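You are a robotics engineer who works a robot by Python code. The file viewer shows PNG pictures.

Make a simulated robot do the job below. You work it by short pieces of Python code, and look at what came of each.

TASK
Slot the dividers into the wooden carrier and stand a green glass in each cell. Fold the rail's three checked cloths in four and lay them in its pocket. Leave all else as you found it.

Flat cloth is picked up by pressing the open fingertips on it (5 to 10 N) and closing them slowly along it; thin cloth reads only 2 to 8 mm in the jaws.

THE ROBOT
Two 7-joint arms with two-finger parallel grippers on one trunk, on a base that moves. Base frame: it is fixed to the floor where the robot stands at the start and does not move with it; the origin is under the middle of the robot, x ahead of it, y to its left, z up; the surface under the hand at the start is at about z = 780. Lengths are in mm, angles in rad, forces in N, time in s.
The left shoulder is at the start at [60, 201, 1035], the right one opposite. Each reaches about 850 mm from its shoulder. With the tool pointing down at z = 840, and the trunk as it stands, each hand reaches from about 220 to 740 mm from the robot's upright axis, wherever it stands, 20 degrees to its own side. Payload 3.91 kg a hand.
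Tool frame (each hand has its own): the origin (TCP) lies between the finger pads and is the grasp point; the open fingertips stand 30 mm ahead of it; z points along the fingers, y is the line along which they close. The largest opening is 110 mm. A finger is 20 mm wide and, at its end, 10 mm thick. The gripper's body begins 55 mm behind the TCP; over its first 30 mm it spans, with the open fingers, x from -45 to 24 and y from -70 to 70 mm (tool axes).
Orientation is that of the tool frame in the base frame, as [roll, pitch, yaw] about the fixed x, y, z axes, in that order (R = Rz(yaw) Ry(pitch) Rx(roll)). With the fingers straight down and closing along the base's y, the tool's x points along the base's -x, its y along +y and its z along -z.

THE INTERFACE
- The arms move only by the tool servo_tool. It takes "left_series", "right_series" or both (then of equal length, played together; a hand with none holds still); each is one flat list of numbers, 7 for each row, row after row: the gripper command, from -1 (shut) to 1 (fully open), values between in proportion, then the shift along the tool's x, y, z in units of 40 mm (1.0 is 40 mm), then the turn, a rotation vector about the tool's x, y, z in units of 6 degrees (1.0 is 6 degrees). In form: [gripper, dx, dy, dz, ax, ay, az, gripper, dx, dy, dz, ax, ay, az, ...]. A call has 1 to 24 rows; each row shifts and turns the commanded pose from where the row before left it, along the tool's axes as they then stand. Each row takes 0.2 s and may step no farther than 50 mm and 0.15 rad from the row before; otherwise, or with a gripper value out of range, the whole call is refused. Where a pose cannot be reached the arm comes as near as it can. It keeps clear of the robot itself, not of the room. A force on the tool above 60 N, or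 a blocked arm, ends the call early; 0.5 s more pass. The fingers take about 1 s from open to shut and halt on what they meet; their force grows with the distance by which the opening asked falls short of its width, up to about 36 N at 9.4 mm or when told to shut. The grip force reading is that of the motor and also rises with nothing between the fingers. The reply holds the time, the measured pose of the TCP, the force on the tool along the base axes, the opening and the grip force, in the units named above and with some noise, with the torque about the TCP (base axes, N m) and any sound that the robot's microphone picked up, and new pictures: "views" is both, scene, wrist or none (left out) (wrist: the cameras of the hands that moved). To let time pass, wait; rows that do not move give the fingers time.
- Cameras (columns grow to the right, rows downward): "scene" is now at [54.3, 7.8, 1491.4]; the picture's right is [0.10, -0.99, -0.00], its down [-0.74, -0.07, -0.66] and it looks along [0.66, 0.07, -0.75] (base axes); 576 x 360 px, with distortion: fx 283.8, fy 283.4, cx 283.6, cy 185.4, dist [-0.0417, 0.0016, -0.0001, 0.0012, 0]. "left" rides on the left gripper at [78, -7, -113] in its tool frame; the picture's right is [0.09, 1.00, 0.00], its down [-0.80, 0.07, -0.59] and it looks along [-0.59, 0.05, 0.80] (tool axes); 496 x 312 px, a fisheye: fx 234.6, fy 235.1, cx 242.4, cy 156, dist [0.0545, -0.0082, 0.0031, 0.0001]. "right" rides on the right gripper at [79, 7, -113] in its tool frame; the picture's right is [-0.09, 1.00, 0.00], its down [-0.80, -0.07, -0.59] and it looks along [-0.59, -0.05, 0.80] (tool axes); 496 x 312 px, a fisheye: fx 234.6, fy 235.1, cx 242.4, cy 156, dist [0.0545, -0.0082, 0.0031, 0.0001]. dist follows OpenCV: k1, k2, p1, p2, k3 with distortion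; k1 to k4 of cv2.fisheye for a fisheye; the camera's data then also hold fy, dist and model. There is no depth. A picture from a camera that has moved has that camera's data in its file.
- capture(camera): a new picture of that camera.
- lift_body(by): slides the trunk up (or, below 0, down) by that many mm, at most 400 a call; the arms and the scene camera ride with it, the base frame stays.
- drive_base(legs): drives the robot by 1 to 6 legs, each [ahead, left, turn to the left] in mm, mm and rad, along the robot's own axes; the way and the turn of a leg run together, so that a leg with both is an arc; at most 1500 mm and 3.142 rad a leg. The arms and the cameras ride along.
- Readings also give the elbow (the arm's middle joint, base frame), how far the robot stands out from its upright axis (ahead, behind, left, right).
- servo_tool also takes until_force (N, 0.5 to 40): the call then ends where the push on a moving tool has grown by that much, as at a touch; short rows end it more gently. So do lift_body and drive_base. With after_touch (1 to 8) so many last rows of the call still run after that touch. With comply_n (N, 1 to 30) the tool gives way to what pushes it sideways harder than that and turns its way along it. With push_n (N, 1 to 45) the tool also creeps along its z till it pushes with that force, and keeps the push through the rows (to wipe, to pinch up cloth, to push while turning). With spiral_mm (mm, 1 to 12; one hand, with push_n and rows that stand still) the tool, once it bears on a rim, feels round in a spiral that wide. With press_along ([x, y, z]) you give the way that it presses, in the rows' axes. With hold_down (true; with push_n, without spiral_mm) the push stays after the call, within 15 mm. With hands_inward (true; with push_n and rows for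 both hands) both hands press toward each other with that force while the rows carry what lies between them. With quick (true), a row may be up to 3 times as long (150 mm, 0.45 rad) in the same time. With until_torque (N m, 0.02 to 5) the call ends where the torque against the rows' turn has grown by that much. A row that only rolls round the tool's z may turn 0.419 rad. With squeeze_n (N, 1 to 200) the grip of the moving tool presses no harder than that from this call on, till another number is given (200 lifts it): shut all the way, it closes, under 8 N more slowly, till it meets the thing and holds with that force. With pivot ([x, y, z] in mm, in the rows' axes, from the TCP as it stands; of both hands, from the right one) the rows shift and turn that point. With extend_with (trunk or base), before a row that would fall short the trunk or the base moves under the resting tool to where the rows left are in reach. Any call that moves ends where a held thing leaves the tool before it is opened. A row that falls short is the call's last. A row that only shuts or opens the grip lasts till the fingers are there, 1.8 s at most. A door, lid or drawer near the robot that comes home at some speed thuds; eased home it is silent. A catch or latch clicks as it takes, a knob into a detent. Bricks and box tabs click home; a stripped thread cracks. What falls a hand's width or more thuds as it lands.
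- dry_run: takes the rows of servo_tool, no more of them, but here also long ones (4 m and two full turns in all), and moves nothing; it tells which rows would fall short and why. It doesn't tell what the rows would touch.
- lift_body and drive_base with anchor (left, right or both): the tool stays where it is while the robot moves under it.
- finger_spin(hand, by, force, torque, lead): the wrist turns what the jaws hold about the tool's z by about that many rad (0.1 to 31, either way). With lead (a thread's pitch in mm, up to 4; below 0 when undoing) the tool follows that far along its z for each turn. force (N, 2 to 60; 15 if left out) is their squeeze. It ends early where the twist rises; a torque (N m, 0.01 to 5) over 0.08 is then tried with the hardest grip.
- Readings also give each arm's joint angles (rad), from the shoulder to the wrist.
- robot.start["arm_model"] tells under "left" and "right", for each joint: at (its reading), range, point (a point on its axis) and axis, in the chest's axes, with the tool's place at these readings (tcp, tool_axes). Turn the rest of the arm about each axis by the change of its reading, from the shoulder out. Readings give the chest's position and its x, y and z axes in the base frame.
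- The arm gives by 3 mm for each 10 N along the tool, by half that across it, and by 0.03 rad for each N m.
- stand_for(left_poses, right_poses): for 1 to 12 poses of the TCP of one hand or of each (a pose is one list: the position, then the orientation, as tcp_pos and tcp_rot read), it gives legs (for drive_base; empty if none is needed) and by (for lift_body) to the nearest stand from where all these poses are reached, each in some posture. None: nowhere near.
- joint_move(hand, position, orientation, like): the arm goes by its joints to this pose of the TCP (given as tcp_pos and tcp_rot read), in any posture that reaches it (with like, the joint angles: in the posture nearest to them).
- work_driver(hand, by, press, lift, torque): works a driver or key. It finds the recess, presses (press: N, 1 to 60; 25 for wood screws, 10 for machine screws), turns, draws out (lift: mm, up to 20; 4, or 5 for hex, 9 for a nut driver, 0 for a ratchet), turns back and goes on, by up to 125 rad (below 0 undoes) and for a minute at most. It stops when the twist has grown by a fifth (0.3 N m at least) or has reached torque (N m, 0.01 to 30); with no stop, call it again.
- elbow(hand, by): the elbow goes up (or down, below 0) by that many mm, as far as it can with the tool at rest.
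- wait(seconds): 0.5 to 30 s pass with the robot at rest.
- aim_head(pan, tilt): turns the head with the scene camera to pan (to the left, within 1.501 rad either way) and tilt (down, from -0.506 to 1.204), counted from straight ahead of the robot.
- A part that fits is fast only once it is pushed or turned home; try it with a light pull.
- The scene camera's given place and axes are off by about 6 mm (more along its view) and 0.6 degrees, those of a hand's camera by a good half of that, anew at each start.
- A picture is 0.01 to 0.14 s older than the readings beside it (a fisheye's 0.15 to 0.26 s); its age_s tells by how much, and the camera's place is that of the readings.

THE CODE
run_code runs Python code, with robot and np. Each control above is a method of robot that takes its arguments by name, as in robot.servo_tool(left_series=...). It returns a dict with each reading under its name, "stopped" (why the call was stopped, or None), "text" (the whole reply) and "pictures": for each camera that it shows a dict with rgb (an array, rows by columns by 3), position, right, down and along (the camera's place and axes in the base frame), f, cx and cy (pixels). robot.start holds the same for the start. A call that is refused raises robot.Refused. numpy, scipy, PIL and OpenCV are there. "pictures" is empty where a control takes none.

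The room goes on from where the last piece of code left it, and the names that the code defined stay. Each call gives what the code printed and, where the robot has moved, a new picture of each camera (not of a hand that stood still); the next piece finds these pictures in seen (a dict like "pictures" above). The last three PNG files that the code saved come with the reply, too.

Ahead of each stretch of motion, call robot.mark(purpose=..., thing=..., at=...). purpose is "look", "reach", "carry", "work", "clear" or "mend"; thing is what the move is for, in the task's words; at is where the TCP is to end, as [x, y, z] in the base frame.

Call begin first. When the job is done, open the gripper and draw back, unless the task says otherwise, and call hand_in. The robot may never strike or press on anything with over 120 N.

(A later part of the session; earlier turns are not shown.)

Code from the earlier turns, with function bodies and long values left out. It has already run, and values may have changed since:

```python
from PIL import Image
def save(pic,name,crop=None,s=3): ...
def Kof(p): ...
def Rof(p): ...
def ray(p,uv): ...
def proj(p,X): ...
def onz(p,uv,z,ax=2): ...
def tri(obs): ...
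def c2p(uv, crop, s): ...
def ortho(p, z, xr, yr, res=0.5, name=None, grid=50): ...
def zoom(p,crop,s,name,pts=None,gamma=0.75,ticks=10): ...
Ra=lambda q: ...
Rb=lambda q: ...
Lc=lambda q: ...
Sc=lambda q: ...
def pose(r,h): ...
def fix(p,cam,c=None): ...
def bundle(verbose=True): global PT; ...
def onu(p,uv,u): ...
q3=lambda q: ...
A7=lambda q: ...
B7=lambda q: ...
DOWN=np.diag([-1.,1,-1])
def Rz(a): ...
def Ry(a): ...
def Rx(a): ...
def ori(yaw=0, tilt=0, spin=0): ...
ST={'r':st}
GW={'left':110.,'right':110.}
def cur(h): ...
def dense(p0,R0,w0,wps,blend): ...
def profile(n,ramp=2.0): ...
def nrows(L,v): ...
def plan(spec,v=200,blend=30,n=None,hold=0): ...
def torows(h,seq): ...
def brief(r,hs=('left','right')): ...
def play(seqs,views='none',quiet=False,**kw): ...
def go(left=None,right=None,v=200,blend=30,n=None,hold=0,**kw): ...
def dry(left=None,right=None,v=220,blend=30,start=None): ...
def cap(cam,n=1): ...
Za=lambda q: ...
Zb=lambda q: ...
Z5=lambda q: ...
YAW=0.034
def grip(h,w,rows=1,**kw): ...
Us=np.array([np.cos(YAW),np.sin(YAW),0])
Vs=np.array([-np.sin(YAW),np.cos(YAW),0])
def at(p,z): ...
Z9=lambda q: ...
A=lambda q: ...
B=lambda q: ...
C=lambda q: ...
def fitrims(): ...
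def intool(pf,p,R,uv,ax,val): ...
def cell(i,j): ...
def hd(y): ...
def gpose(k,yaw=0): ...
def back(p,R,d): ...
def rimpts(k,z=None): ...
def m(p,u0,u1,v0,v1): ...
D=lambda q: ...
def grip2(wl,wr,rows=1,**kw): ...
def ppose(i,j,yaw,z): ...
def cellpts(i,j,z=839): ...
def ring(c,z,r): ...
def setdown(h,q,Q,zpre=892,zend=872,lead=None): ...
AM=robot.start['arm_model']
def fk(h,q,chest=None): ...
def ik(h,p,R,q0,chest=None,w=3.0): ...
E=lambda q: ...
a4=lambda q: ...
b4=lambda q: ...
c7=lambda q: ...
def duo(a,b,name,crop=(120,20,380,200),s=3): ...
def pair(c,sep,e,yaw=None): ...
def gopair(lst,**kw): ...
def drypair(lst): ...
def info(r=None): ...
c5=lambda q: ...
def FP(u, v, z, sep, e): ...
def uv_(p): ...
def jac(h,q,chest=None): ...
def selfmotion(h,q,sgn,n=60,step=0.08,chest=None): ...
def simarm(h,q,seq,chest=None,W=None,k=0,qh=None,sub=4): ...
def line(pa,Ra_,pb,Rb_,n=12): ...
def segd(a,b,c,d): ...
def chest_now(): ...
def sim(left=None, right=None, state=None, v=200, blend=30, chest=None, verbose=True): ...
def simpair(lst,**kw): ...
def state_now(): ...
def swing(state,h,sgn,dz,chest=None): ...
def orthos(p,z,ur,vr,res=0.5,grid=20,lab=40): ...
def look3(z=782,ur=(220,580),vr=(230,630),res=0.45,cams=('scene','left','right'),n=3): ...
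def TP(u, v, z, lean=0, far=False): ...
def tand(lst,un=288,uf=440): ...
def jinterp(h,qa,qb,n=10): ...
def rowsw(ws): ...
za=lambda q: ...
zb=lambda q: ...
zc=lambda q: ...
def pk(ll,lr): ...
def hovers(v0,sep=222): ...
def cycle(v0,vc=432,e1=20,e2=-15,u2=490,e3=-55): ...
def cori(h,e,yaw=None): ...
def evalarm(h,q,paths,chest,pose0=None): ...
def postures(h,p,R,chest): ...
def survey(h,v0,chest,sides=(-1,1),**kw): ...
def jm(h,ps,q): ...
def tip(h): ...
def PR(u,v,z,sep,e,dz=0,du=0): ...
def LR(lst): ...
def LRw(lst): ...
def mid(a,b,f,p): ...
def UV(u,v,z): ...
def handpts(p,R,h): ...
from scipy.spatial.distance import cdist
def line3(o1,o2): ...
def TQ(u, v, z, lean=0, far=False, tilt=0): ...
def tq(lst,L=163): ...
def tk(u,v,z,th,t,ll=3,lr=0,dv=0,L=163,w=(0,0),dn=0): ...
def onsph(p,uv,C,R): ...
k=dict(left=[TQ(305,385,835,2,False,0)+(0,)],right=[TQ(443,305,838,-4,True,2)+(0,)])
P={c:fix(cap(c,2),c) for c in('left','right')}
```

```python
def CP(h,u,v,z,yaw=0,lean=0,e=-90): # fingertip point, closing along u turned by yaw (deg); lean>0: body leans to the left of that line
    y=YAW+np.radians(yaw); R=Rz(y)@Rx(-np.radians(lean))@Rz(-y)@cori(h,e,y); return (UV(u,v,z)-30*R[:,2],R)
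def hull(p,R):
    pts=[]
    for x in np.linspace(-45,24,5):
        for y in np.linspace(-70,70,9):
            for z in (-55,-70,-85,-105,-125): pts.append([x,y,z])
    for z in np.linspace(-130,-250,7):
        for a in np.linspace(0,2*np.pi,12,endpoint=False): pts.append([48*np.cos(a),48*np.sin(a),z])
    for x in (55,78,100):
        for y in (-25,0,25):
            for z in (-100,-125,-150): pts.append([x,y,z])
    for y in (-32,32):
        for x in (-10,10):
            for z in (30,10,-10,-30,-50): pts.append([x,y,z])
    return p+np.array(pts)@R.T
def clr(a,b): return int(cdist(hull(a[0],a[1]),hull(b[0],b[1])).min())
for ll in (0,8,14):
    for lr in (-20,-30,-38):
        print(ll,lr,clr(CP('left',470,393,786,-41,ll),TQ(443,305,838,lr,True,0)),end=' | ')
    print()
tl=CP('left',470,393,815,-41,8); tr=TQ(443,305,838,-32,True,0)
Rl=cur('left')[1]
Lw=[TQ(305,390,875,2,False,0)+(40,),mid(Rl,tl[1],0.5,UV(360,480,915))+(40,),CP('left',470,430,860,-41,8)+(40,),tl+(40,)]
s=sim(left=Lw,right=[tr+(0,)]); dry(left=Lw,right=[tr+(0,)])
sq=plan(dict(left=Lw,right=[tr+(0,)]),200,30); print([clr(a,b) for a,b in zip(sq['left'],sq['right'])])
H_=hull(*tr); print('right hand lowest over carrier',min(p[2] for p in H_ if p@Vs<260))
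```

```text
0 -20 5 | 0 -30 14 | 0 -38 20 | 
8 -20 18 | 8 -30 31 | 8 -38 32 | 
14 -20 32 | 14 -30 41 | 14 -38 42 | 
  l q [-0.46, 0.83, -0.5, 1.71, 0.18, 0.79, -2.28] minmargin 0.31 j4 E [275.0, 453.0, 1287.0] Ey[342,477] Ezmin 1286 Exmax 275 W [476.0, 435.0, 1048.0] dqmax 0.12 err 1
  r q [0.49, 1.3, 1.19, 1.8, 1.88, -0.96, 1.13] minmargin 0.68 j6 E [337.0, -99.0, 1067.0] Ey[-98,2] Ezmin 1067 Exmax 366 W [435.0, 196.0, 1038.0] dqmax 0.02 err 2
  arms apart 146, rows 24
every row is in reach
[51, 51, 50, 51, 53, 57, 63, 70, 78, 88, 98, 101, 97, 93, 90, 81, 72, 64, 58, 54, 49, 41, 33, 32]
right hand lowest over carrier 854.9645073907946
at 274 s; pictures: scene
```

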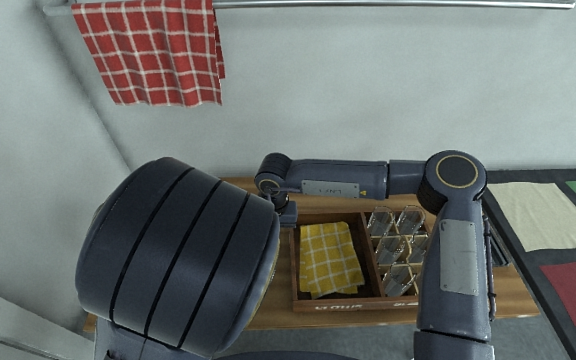

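```python
robot.mark(purpose='mend',thing='teal checked cloth',at=[float(x) for x in tl[0]])
r=grip2(40,None)
r=go(left=Lw,right=[tr+(0,)],v=220); info()
P={c:fix(cap(c,2),c) for c in('left','right')}
Image.fromarray(orthos(P['left'],782,(380,540),(300,480),0.2)).save('a.png'); zoom(P['right'],(60,0,320,200),4,'b.png',gamma=0.5)
Image.fromarray(orthos(P['right'],782,(380,540),(300,480),0.2)).save('c.png')
```

```text
left pos [291.5 395.5 864.7] rot [-3.108, 0.004, -3.11] F [0.3, 0.0, 0.1] T [-0.01, 0.03, 0.01] w 40.3 gf 0.0
t 278.8 stopped None ["left joints allow a turn about the tool's z of: [4.363, -3.84]", 'stops so far: 1']
left pos [459.9 413.1 845.2] rot [3.136, 0.14, 0.885] F [0.2, -0.2, 0.2] T [0.03, 0.02, 0.0] w 40.3 gf 0.0
right pos [433.  305.  862.7] rot [-2.585, -0.005, 0.035] F [0.2, -0.1, -0.3] T [0.03, 0.02, -0.02] w 8.7 gf 28.9
t 284.4 stopped None ["left joints allow a turn about the tool's z of: [1.571, -5.934]", "right joints allow a turn about the tool's z of: [2.443, -4.189]", 'stops so far: 1']
J [-0.457, 0.827, -0.501, 1.714, 0.188, 0.782, -2.295] [0.483, 1.302, 1.187, 1.806, 1.864, -0.956, 1.14] E [274.0, 453.0, 1288.0] [337.0, -98.0, 1068.0] base [-8.6, 278.5, -0.009] out [550.0, 290.0, 300.0, 440.0] chest [-7.5, 278.1, 1035.0]
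at 285 s; pictures: scene, right, left, a.png, b.png, c.png
```

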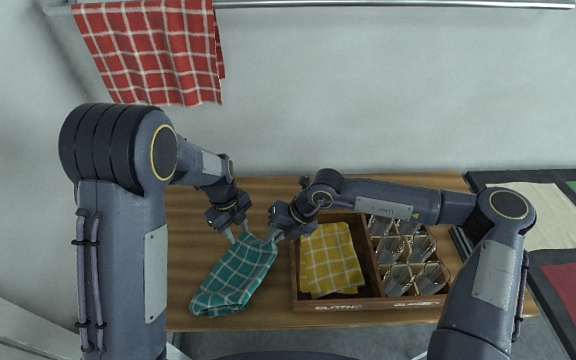

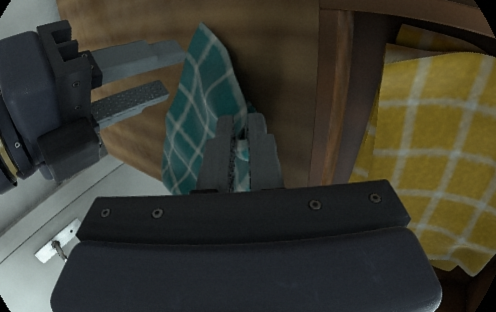

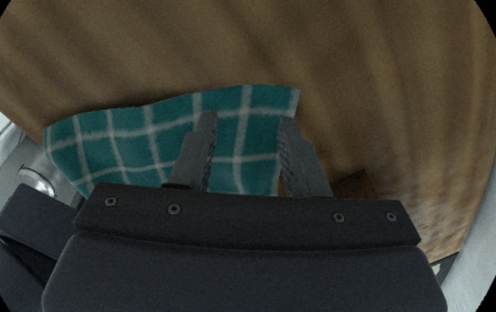

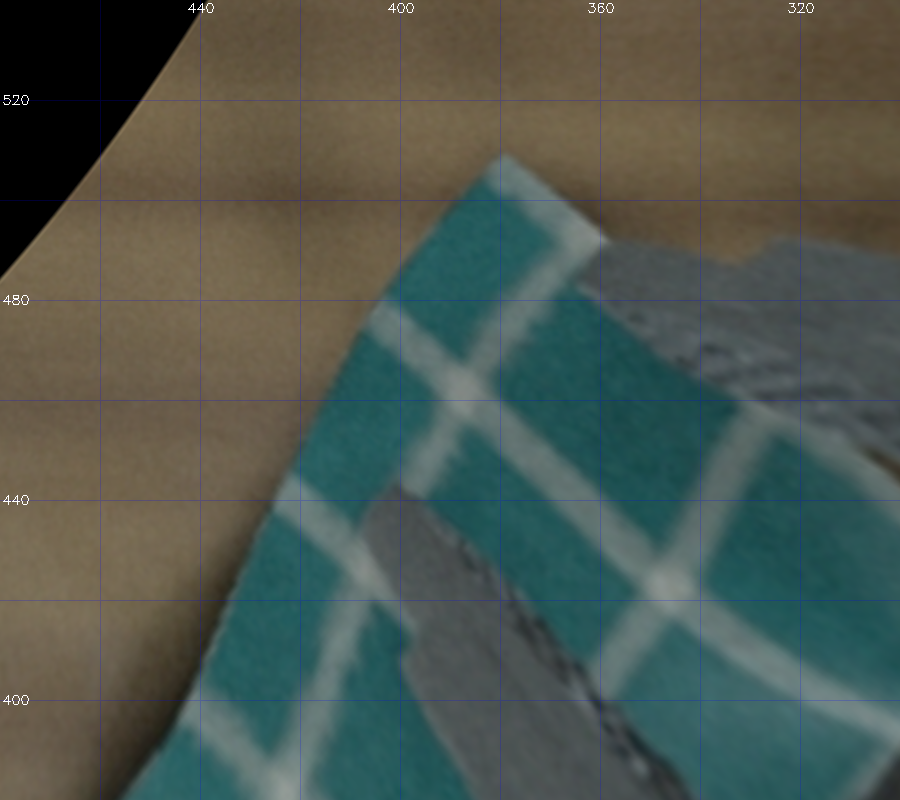

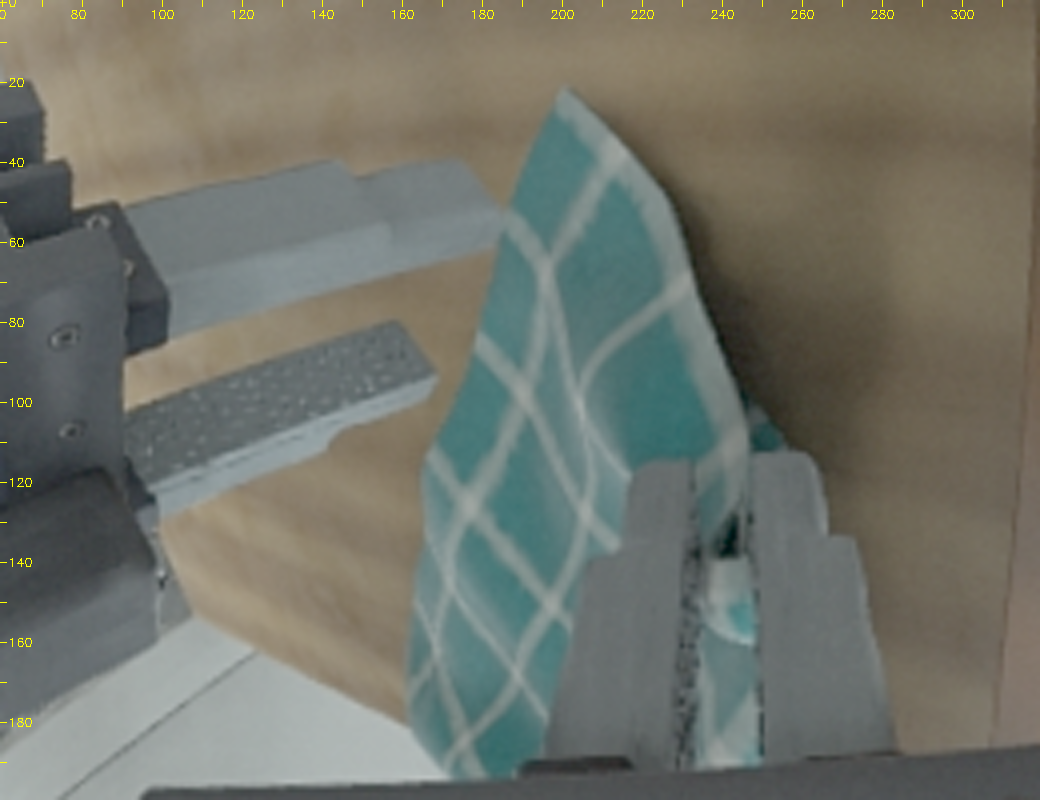

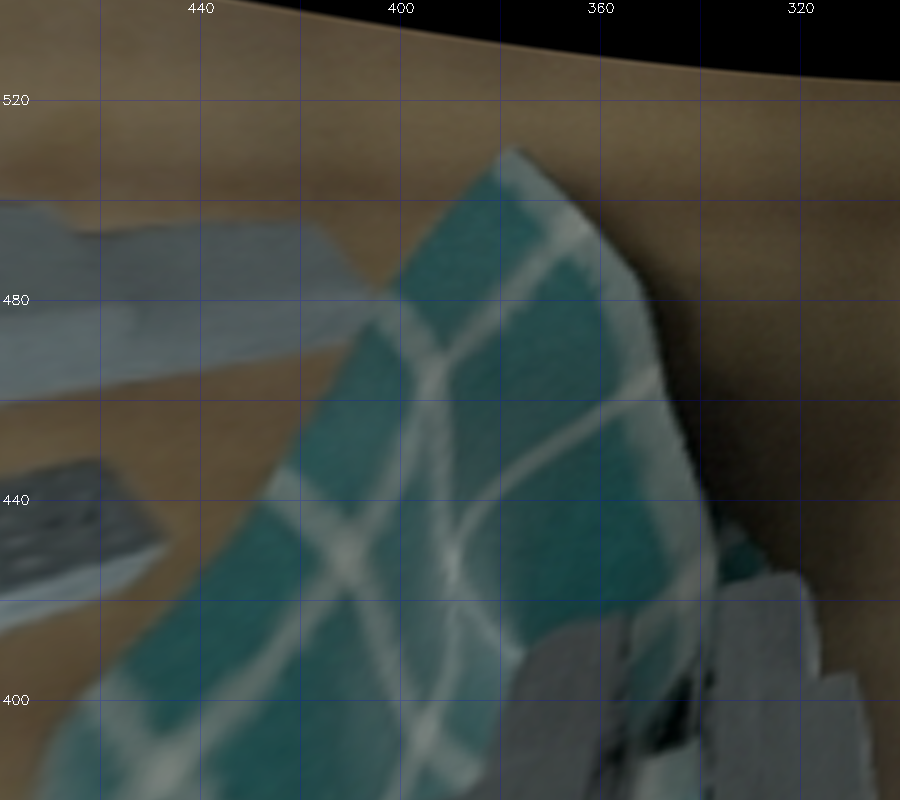

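```python
tl=CP('left',475.5,384,787,-42,7); print(clr(tl,cur('right')))
robot.mark(purpose='mend',thing='teal checked cloth',at=[float(x) for x in tl[0]])
r=go(left=[tl+(40,)],v=80)
ws=[40]*5+[32,24,16,8,0,0]
r=robot.servo_tool(left_series=rowsw(ws),push_n=7); ST['r']=r; GW['left']=0; brief(r)
P={c:fix(cap(c,2),c) for c in('left','right')}
zoom(P['left'],(130,40,370,200),4,'a.png',gamma=0.6); zoom(P['right'],(60,0,320,200),4,'b.png',gamma=0.5)
```

```text
27
left pos [464.3 402.3 816.8] rot [-3.142, 0.126, 0.878] F [0.2, 0.2, 0.1] T [-0.04, 0.02, 0.0] w 40.3 gf 0.0
t 285.6 stopped None ["left joints allow a turn about the tool's z of: [1.571, -5.934]", 'stops so far: 1']
left pos [464.1 401.4 812.8] rot [-3.14, 0.117, 0.874] F [0.9, -0.5, 4.0] T [-0.01, -0.04, 0.0] w 2.5 gf 36.2
right pos [432.8 304.8 862.9] rot [-2.585, -0.005, 0.035] F [0.1, -0.3, 0.1] T [0.01, 0.01, -0.04] w 8.7 gf 28.4
t 289.3 stopped None ["left joints allow a turn about the tool's z of: [1.571, -5.934]", 'stops so far: 1']
at 289 s; pictures: scene, left, a.png, b.png
```

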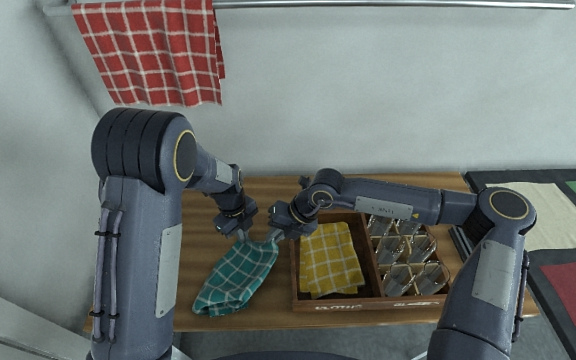

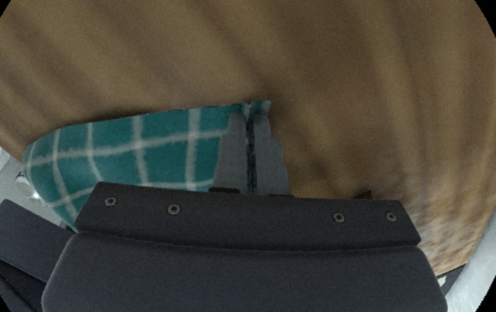

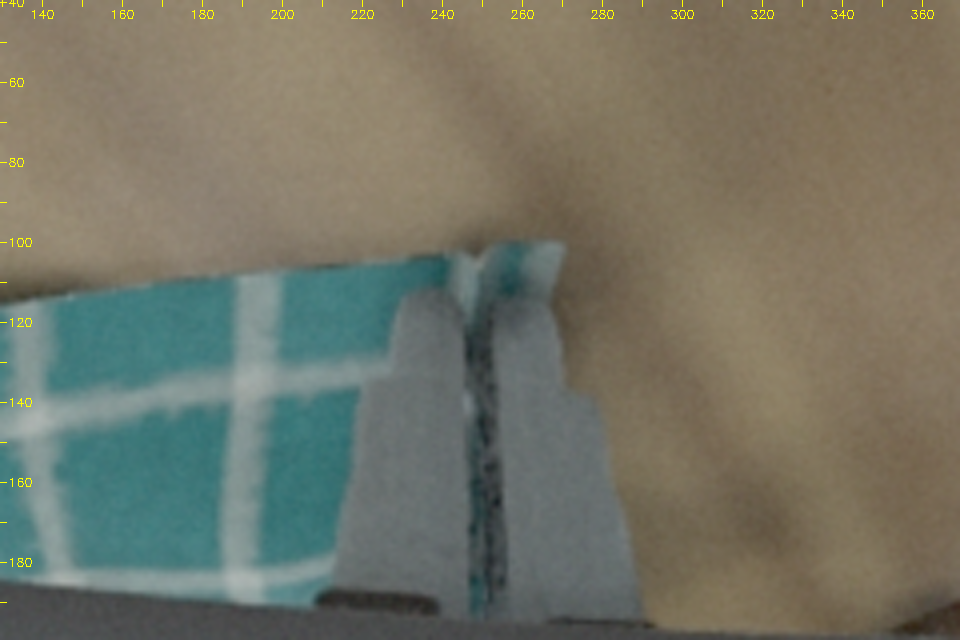

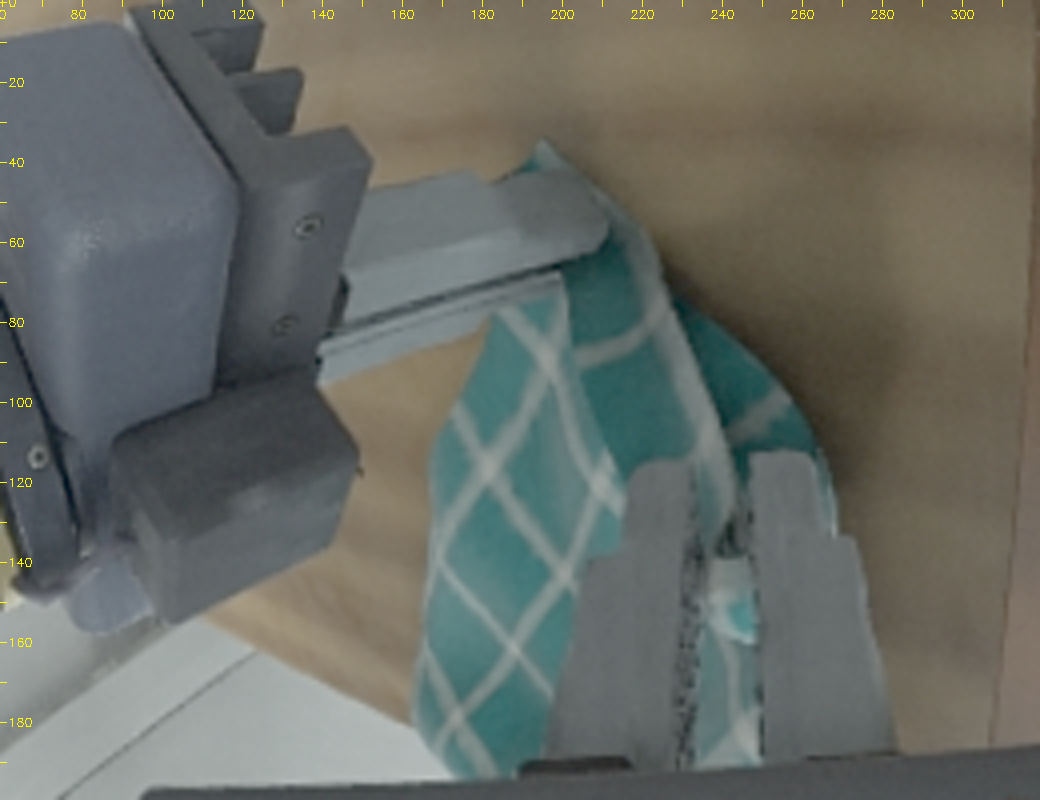

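```python
tl=CP('left',478,412,950,-8,10); tr=TQ(470,308,965,-20,True,0); print(clr(tl,tr))
Lw=[CP('left',476,392,850,-35,8)+(0,),tl+(0,)]; Rw=[TQ(450,305,875,-30,True,0)+(0,),tr+(0,)]
sim(left=Lw,right=Rw); dry(left=Lw,right=Rw)
sq=plan(dict(left=Lw,right=Rw),110,30); print([(clr(a,b),int(np.linalg.norm(a[0]+30*a[1][:,2]-b[0]-30*b[1][:,2]))) for a,b in zip(sq['left'],sq['right'])])
```

```text
40
  l q [-0.65, 0.57, -0.72, 1.66, 0.22, 1.06, -1.76] minmargin 0.75 j7 E [197.0, 472.0, 1340.0] Ey[443,471] Ezmin 1276 Exmax 286 W [466.0, 469.0, 1182.0] dqmax 0.10 err 2
  r q [0.23, 1.1, 1.3, 1.53, 2.08, -1.35, 1.13] minmargin 0.65 j6 E [342.0, -43.0, 1156.0] Ey[-96,-42] Ezmin 1072 Exmax 342 W [461.0, 244.0, 1187.0] dqmax 0.07 err 1
  arms apart 139, rows 8
every row is in reach
[(26, 98), (29, 96), (29, 94), (31, 94), (32, 95), (33, 97), (34, 98), (35, 100), (37, 101), (39, 103), (40, 104), (40, 105)]
at 289 s; pictures: scene
```

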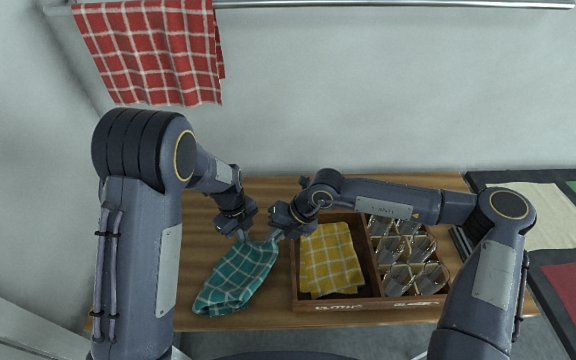

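```python
robot.mark(purpose='mend',thing='teal checked cloth',at=[float(x) for x in tl[0]])
r=go(left=Lw,right=Rw,v=110); info()
P={c:fix(cap(c,2),c) for c in('scene','left','right')}
zoom(P['left'],(90,20,350,200),4,'a.png',gamma=0.6); zoom(P['right'],(120,0,380,200),4,'b.png',gamma=0.5); zoom(P['scene'],(160,150,330,330),5,'c.png')
```

```text
left pos [464.5 433.9 977.3] rot [-3.136, 0.178, 1.468] F [-0.3, -0.9, 0.2] T [-0.02, 0.0, -0.05] w 2.5 gf 35.6
right pos [460.2 313.6 993. ] rot [-2.789, 0.0, 0.028] F [0.5, 1.1, -0.2] T [0.01, 0.03, -0.03] w 8.7 gf 28.5
t 292.1 stopped None ["left joints allow a turn about the tool's z of: [1.571, -5.411]", "right joints allow a turn about the tool's z of: [2.269, -4.189]", 'stops so far: 1']
J [-0.635, 0.571, -0.702, 1.655, 0.209, 1.063, -1.758] [0.236, 1.093, 1.293, 1.536, 2.082, -1.344, 1.14] E [198.0, 474.0, 1339.0] [340.0, -44.0, 1157.0] base [-8.6, 278.5, -0.009] out [570.0, 290.0, 300.0, 390.0] chest [-7.5, 278.3, 1035.0]
at 292 s; pictures: scene, right, left, a.png, b.png, c.png
```

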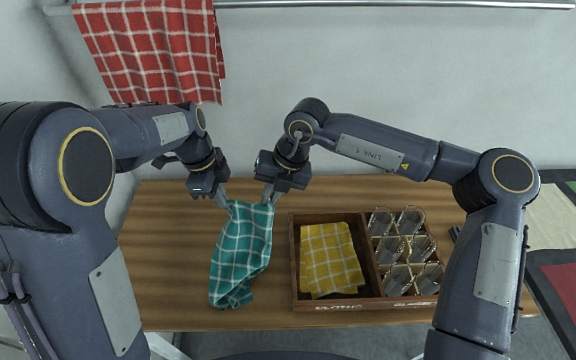

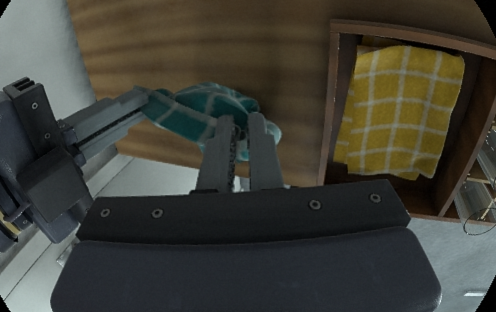

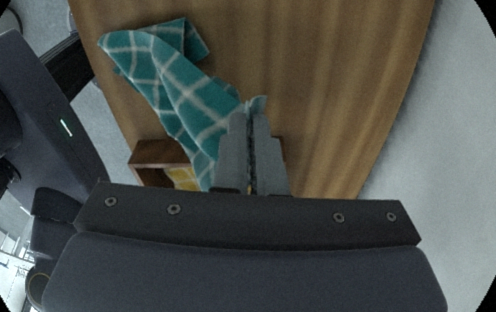

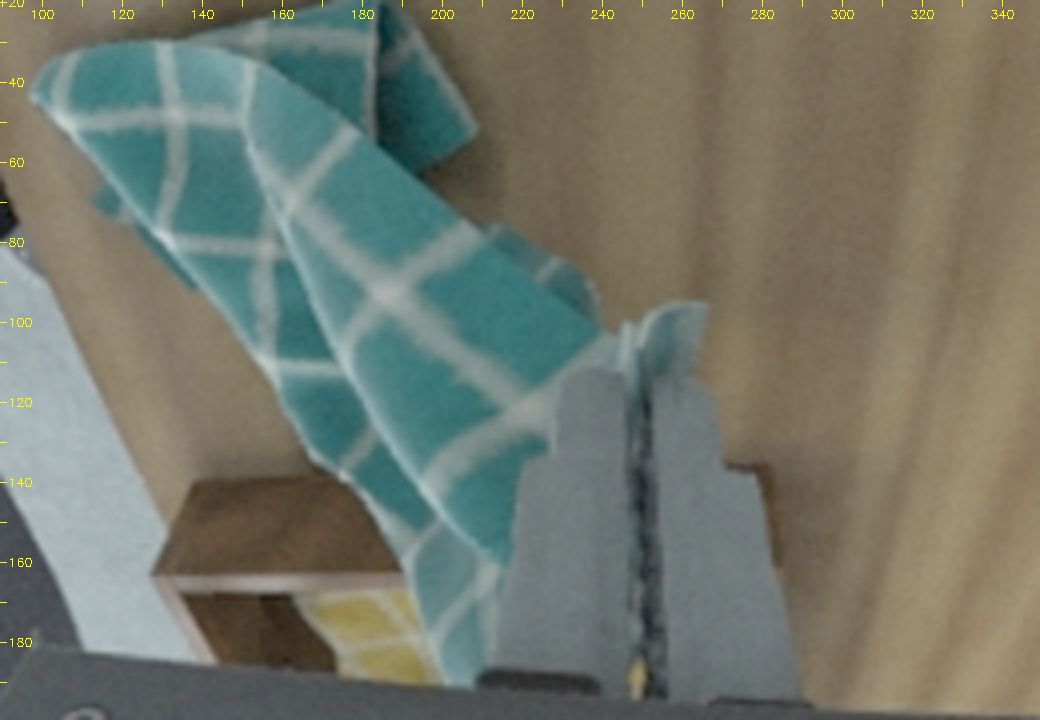

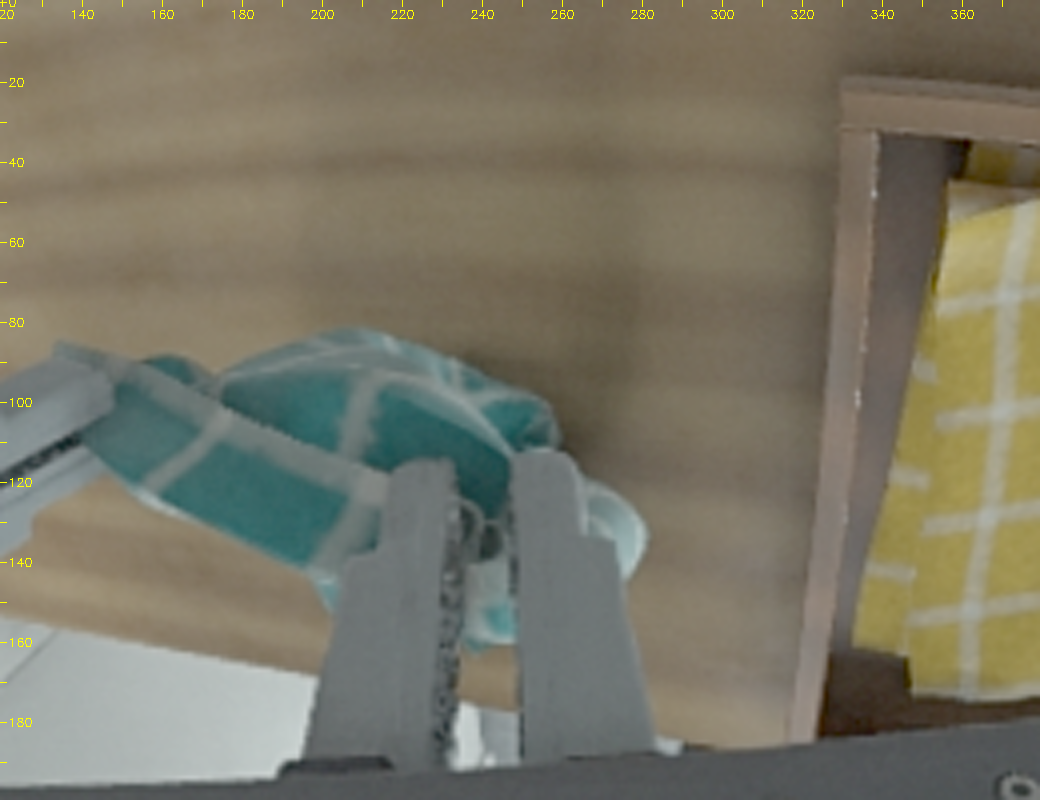

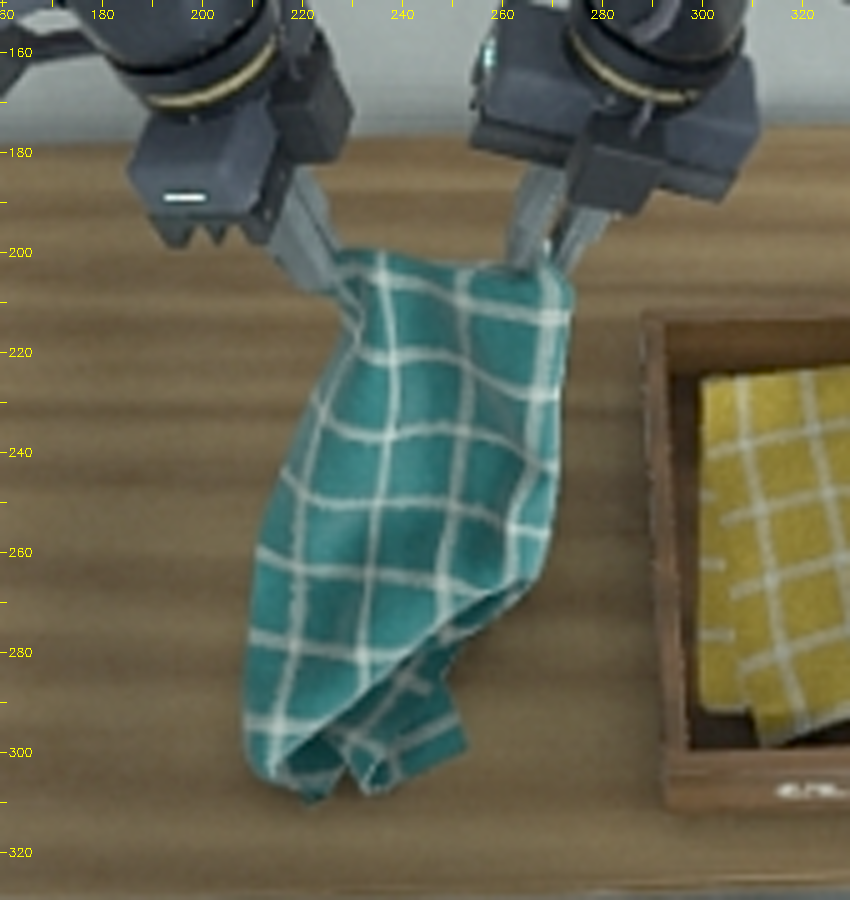

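```python
P={c:fix(cap(c,4),c) for c in('left','right')}
zoom(P['right'],(140,65,290,150),8,'a.png',gamma=0.5); zoom(P['left'],(190,55,280,125),10,'b.png',gamma=0.5)
pr_,Rr=pose(ST['r'],'right'); H=pr_+18*Rr[:,2]+7*Us; print('H',np.round(uv_(H)))
for a in [(174,94),(210,82),(258,103)]:
    print(a,[(np.round(uv_(onz(P['right'],a,z))).tolist(),round(float(np.linalg.norm(onz(P['right'],a,z)-H))),proj(P['left'],onz(P['right'],a,z)).round().tolist()) for z in (790,830,850,870,890)])
```

```text
H [478. 304. 976.]
(174, 94) [([419.0, 504.0, 790.0], 280, [191.0, -28.0]), ([436.0, 471.0, 830.0], 226, [204.0, 6.0]), ([444.0, 455.0, 850.0], 199, [211.0, 26.0]), ([453.0, 438.0, 870.0], 173, [220.0, 49.0]), ([461.0, 422.0, 890.0], 147, [229.0, 75.0])]
(210, 82) [([440.0, 429.0, 790.0], 227, [217.0, 33.0]), ([454.0, 406.0, 830.0], 180, [228.0, 63.0]), ([461.0, 394.0, 850.0], 156, [234.0, 81.0]), ([468.0, 383.0, 870.0], 132, [241.0, 100.0]), ([475.0, 371.0, 890.0], 109, [248.0, 121.0])]
(258, 103) [([408.0, 354.0, 790.0], 205, [201.0, 88.0]), ([426.0, 341.0, 830.0], 159, [211.0, 112.0]), ([436.0, 334.0, 850.0], 136, [218.0, 126.0]), ([445.0, 327.0, 870.0], 113, [224.0, 141.0]), ([454.0, 320.0, 890.0], 91, [231.0, 157.0])]
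at 292 s; pictures: a.png, b.png
```

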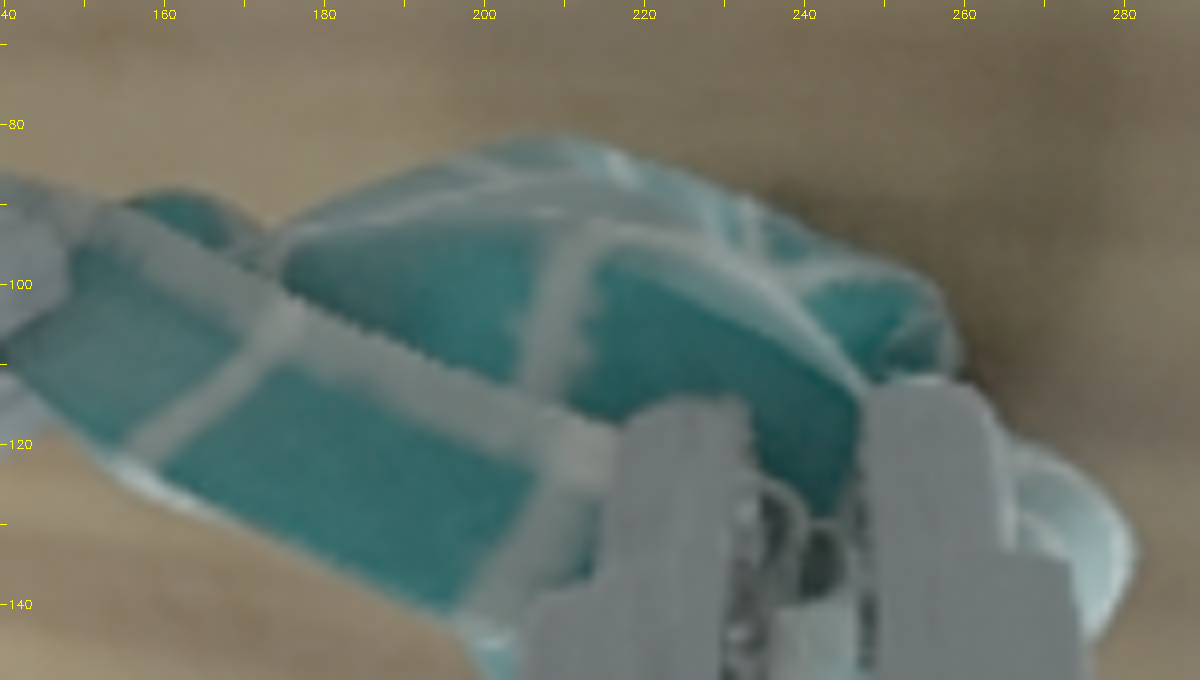

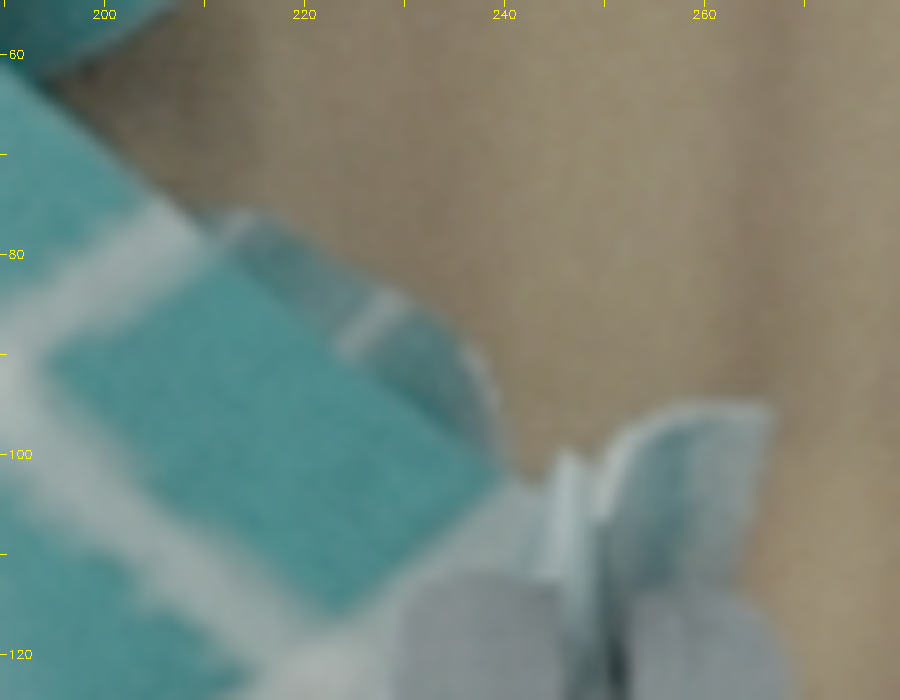

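```python
def TS(u,v,z,spin,lean=0,tilt=0): # spin deg: 0 camera near, 90 camera right, 180 far, 270 left ; tilt>0 body forward
    R=Rz(YAW)@Ry(np.radians(tilt))@Rx(-np.radians(lean))@Rz(np.radians(spin))@DOWN; return (UV(u,v,z)-30*R[:,2],R)
Lw=[TS(475,415,1040,268,13,-8)+(0,),TS(470,425,1165,270,14,-25)+(0,)]; Rw=[TS(475,318,1050,140,-18,-8)+(0,),TS(470,330,1172,100,-16,-25)+(0,)]
s=sim(left=Lw,right=Rw); dry(left=Lw,right=Rw)
sq=plan(dict(left=Lw,right=Rw),150,30); print([(clr(a,b),int(np.linalg.norm(a[0]+30*a[1][:,2]-b[0]-30*b[1][:,2]))) for a,b in zip(sq['left'],sq['right'])])
print('max u',max((hull(a[0],a[1])@Us).max() for h in sq for a in sq[h]), AM['right']['range'])
```

```text
l q [-1.07, 0.03, -0.78, 1.6, -0.21, 1.14, -1.31] minmargin 0.87 j6 E [58.0, 586.0, 1356.0] Ey[477,586] Ezmin 1342 Exmax 193 W [356.0, 495.0, 1373.0] dqmax 0.05 err 2
  r q [-0.08, 0.64, 1.17, 1.36, 2.16, -1.4, 2.47] minmargin 0.53 j7 E [251.0, -1.0, 1295.0] Ey[-43,-1] Ezmin 1161 Exmax 339 W [364.0, 278.0, 1377.0] dqmax 0.12 err 2
  arms apart 139, rows 13
every row is in reach
[(42, 105), (42, 104), (38, 102), (33, 101), (30, 100), (27, 99), (25, 98), (23, 98), (24, 97), (26, 96), (27, 96), (30, 95), (33, 95), (35, 95), (39, 95), (42, 95), (42, 95)]
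max u 570.5928763688183 [[-2.25147, 2.25147], [-1.46608, 2.05949], [-2.56563, 2.56563], [0.03491, 2.6529], [-2.86234, 2.86234], [-2.00713, 2.00713], [-3.00197, 3.00197]]
at 292 s; pictures: scene
```

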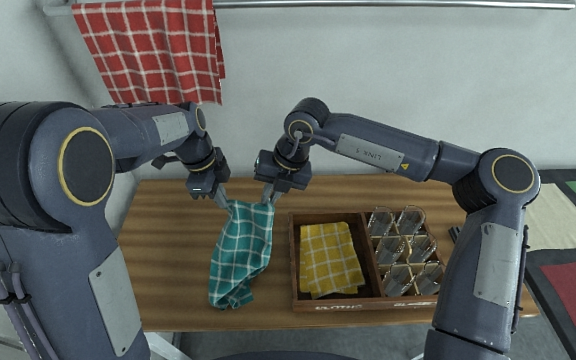

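```python
robot.mark(purpose='mend',thing='teal checked cloth',at=[float(x) for x in Lw[-1][0]])
r=go(left=Lw,right=Rw,v=150); info()
P={c:fix(cap(c,2),c) for c in('scene','left','right')}
zoom(P['left'],(60,0,350,200),4,'a.png',gamma=0.6); zoom(P['right'],(120,0,410,200),4,'b.png',gamma=0.5); zoom(P['scene'],(170,70,340,280),5,'c.png')
```

```text
left pos [ 442.7  448.6 1191. ] rot [2.695, 0.22, 1.494] F [0.3, 0.1, -0.2] T [-0.03, 0.06, -0.03] w 2.5 gf 36.6
right pos [ 446.2  338.4 1198.1] rot [-2.655, 0.168, -1.253] F [0.3, 0.1, 0.0] T [-0.01, 0.06, 0.0] w 2.5 gf 6.8
t 296.6 stopped None ["left joints allow a turn about the tool's z of: [1.571, -5.236]", "right joints allow a turn about the tool's z of: [0.524, -5.585]", 'stops so far: 1']
J [-1.042, 0.033, -0.747, 1.59, -0.204, 1.143, -1.323] [-0.091, 0.641, 1.162, 1.353, 2.162, -1.4, 2.468] E [57.0, 586.0, 1354.0] [250.0, -0.0, 1295.0] base [-8.6, 278.5, -0.009] out [490.0, 290.0, 380.0, 340.0] chest [-8.3, 278.8, 1033.5]
at 298 s; pictures: scene, right, left, a.png, b.png, c.png
```

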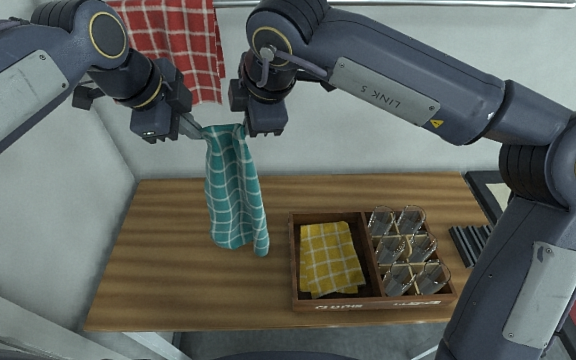

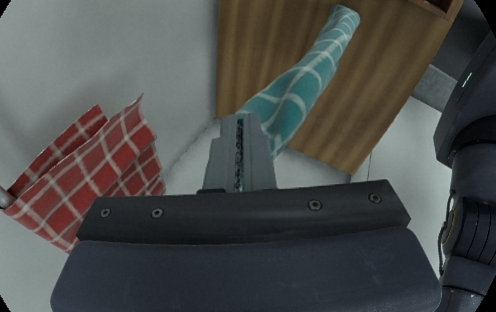

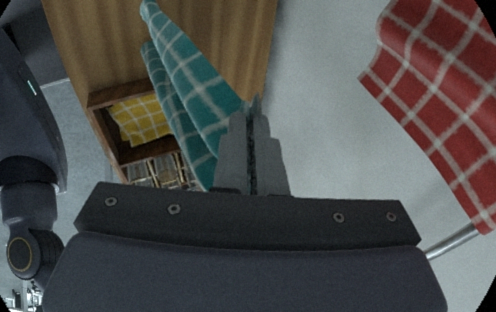

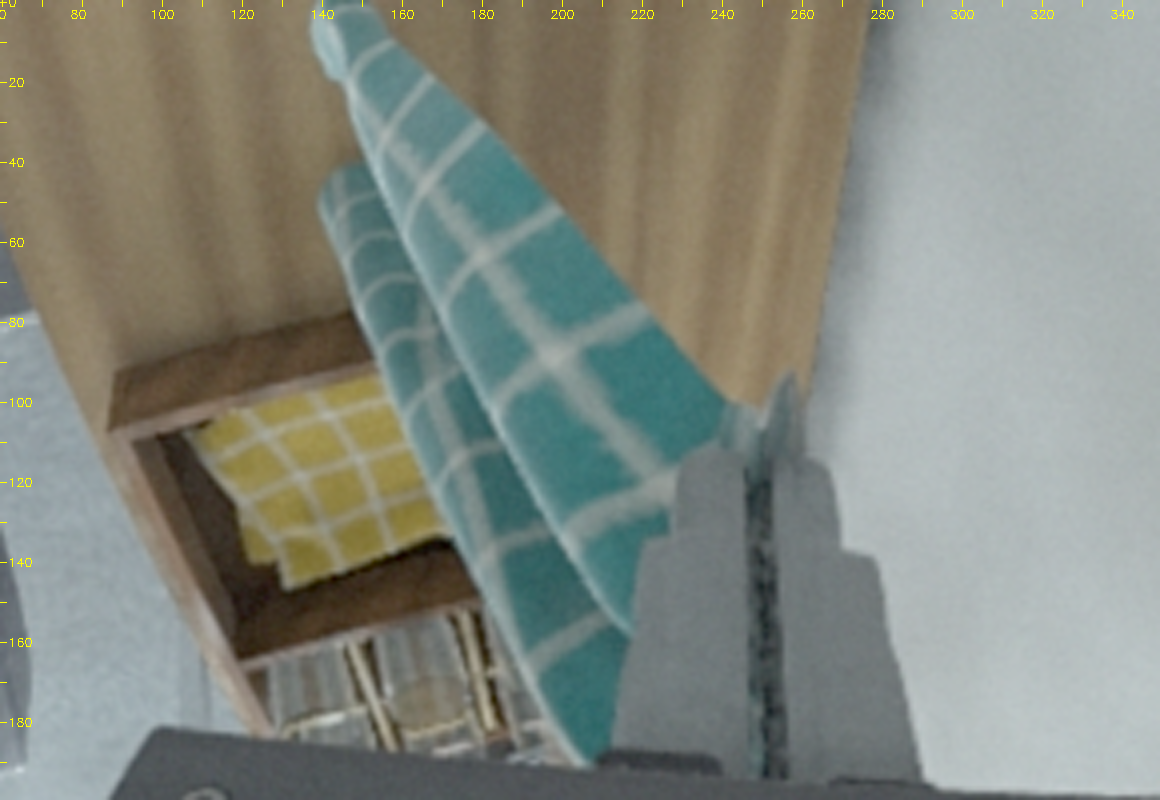

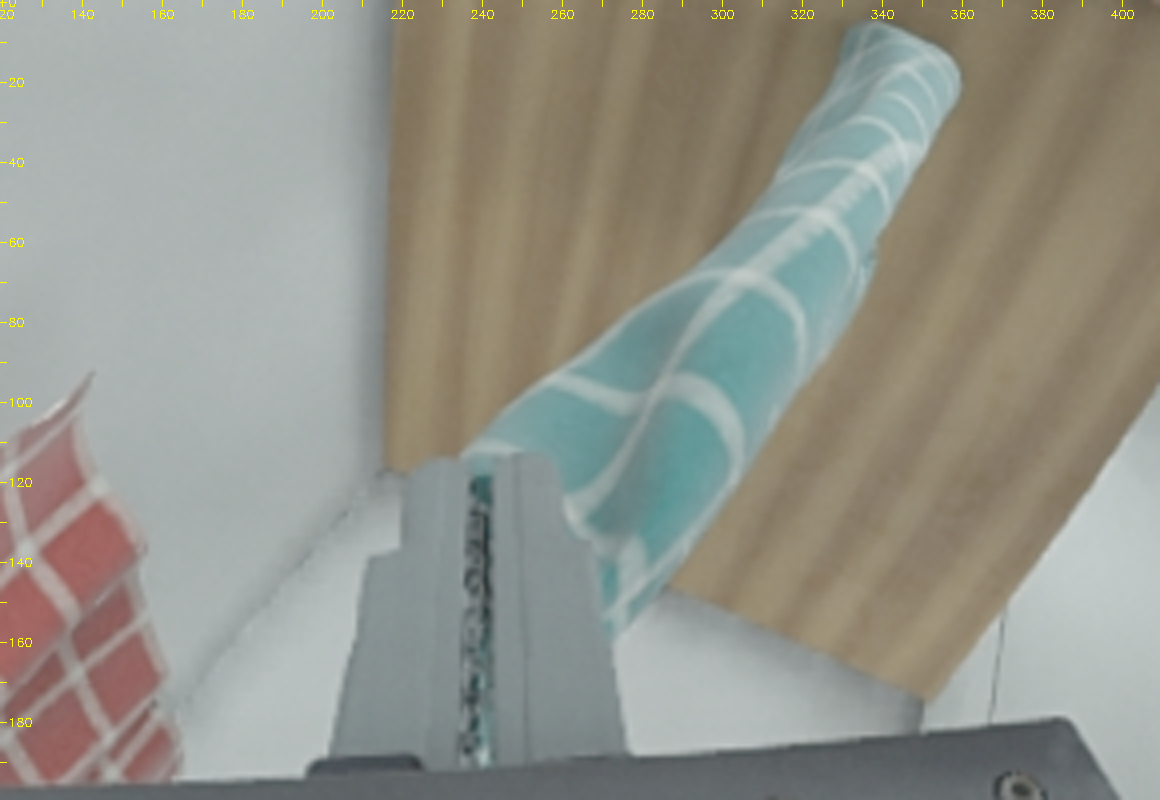

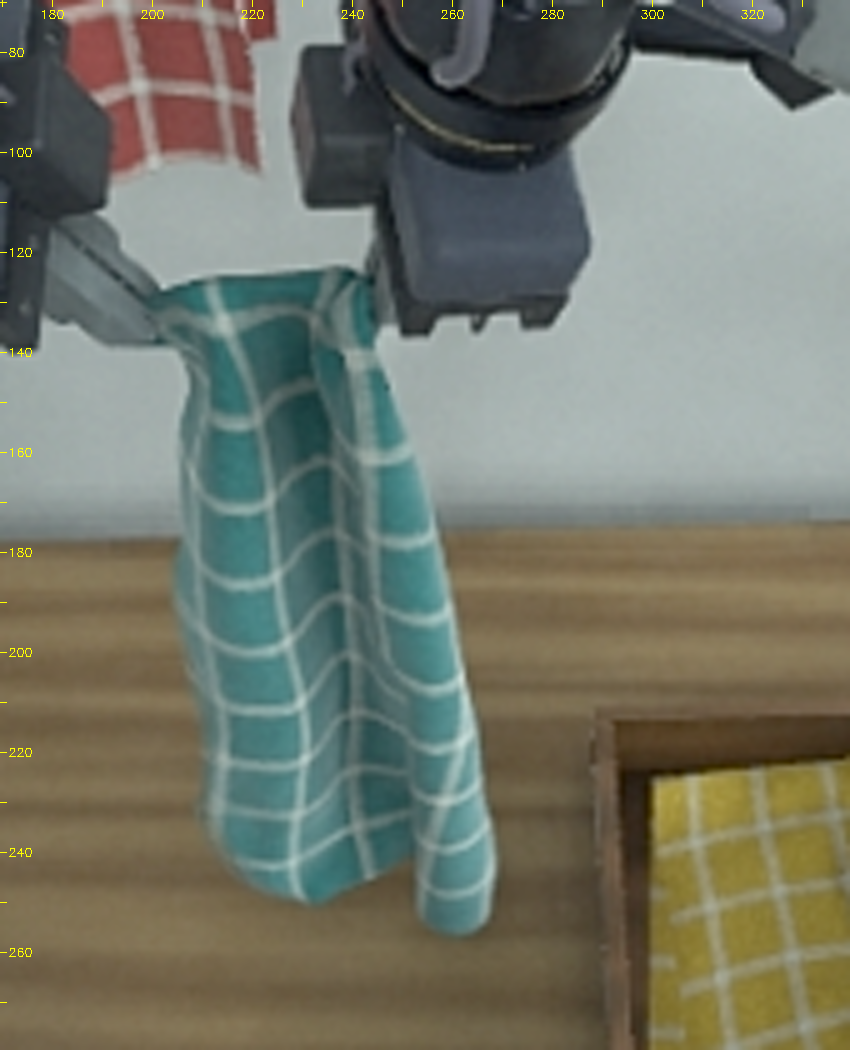

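```python
r=robot.capture(camera='right'); print([ (k,r[k]) for k in r if 'gripper' in k])
P={c:fix(cap(c,4),c) for c in('scene','left','right')}
zoom(P['left'],(120,0,300,200),5,'a.png',gamma=0.55); zoom(P['right'],(180,0,380,200),5,'b.png',gamma=0.5); zoom(P['scene'],(190,110,290,270),7,'c.png',gamma=0.65)
```

```text
[]
at 298 s; pictures: a.png, b.png, c.png
```

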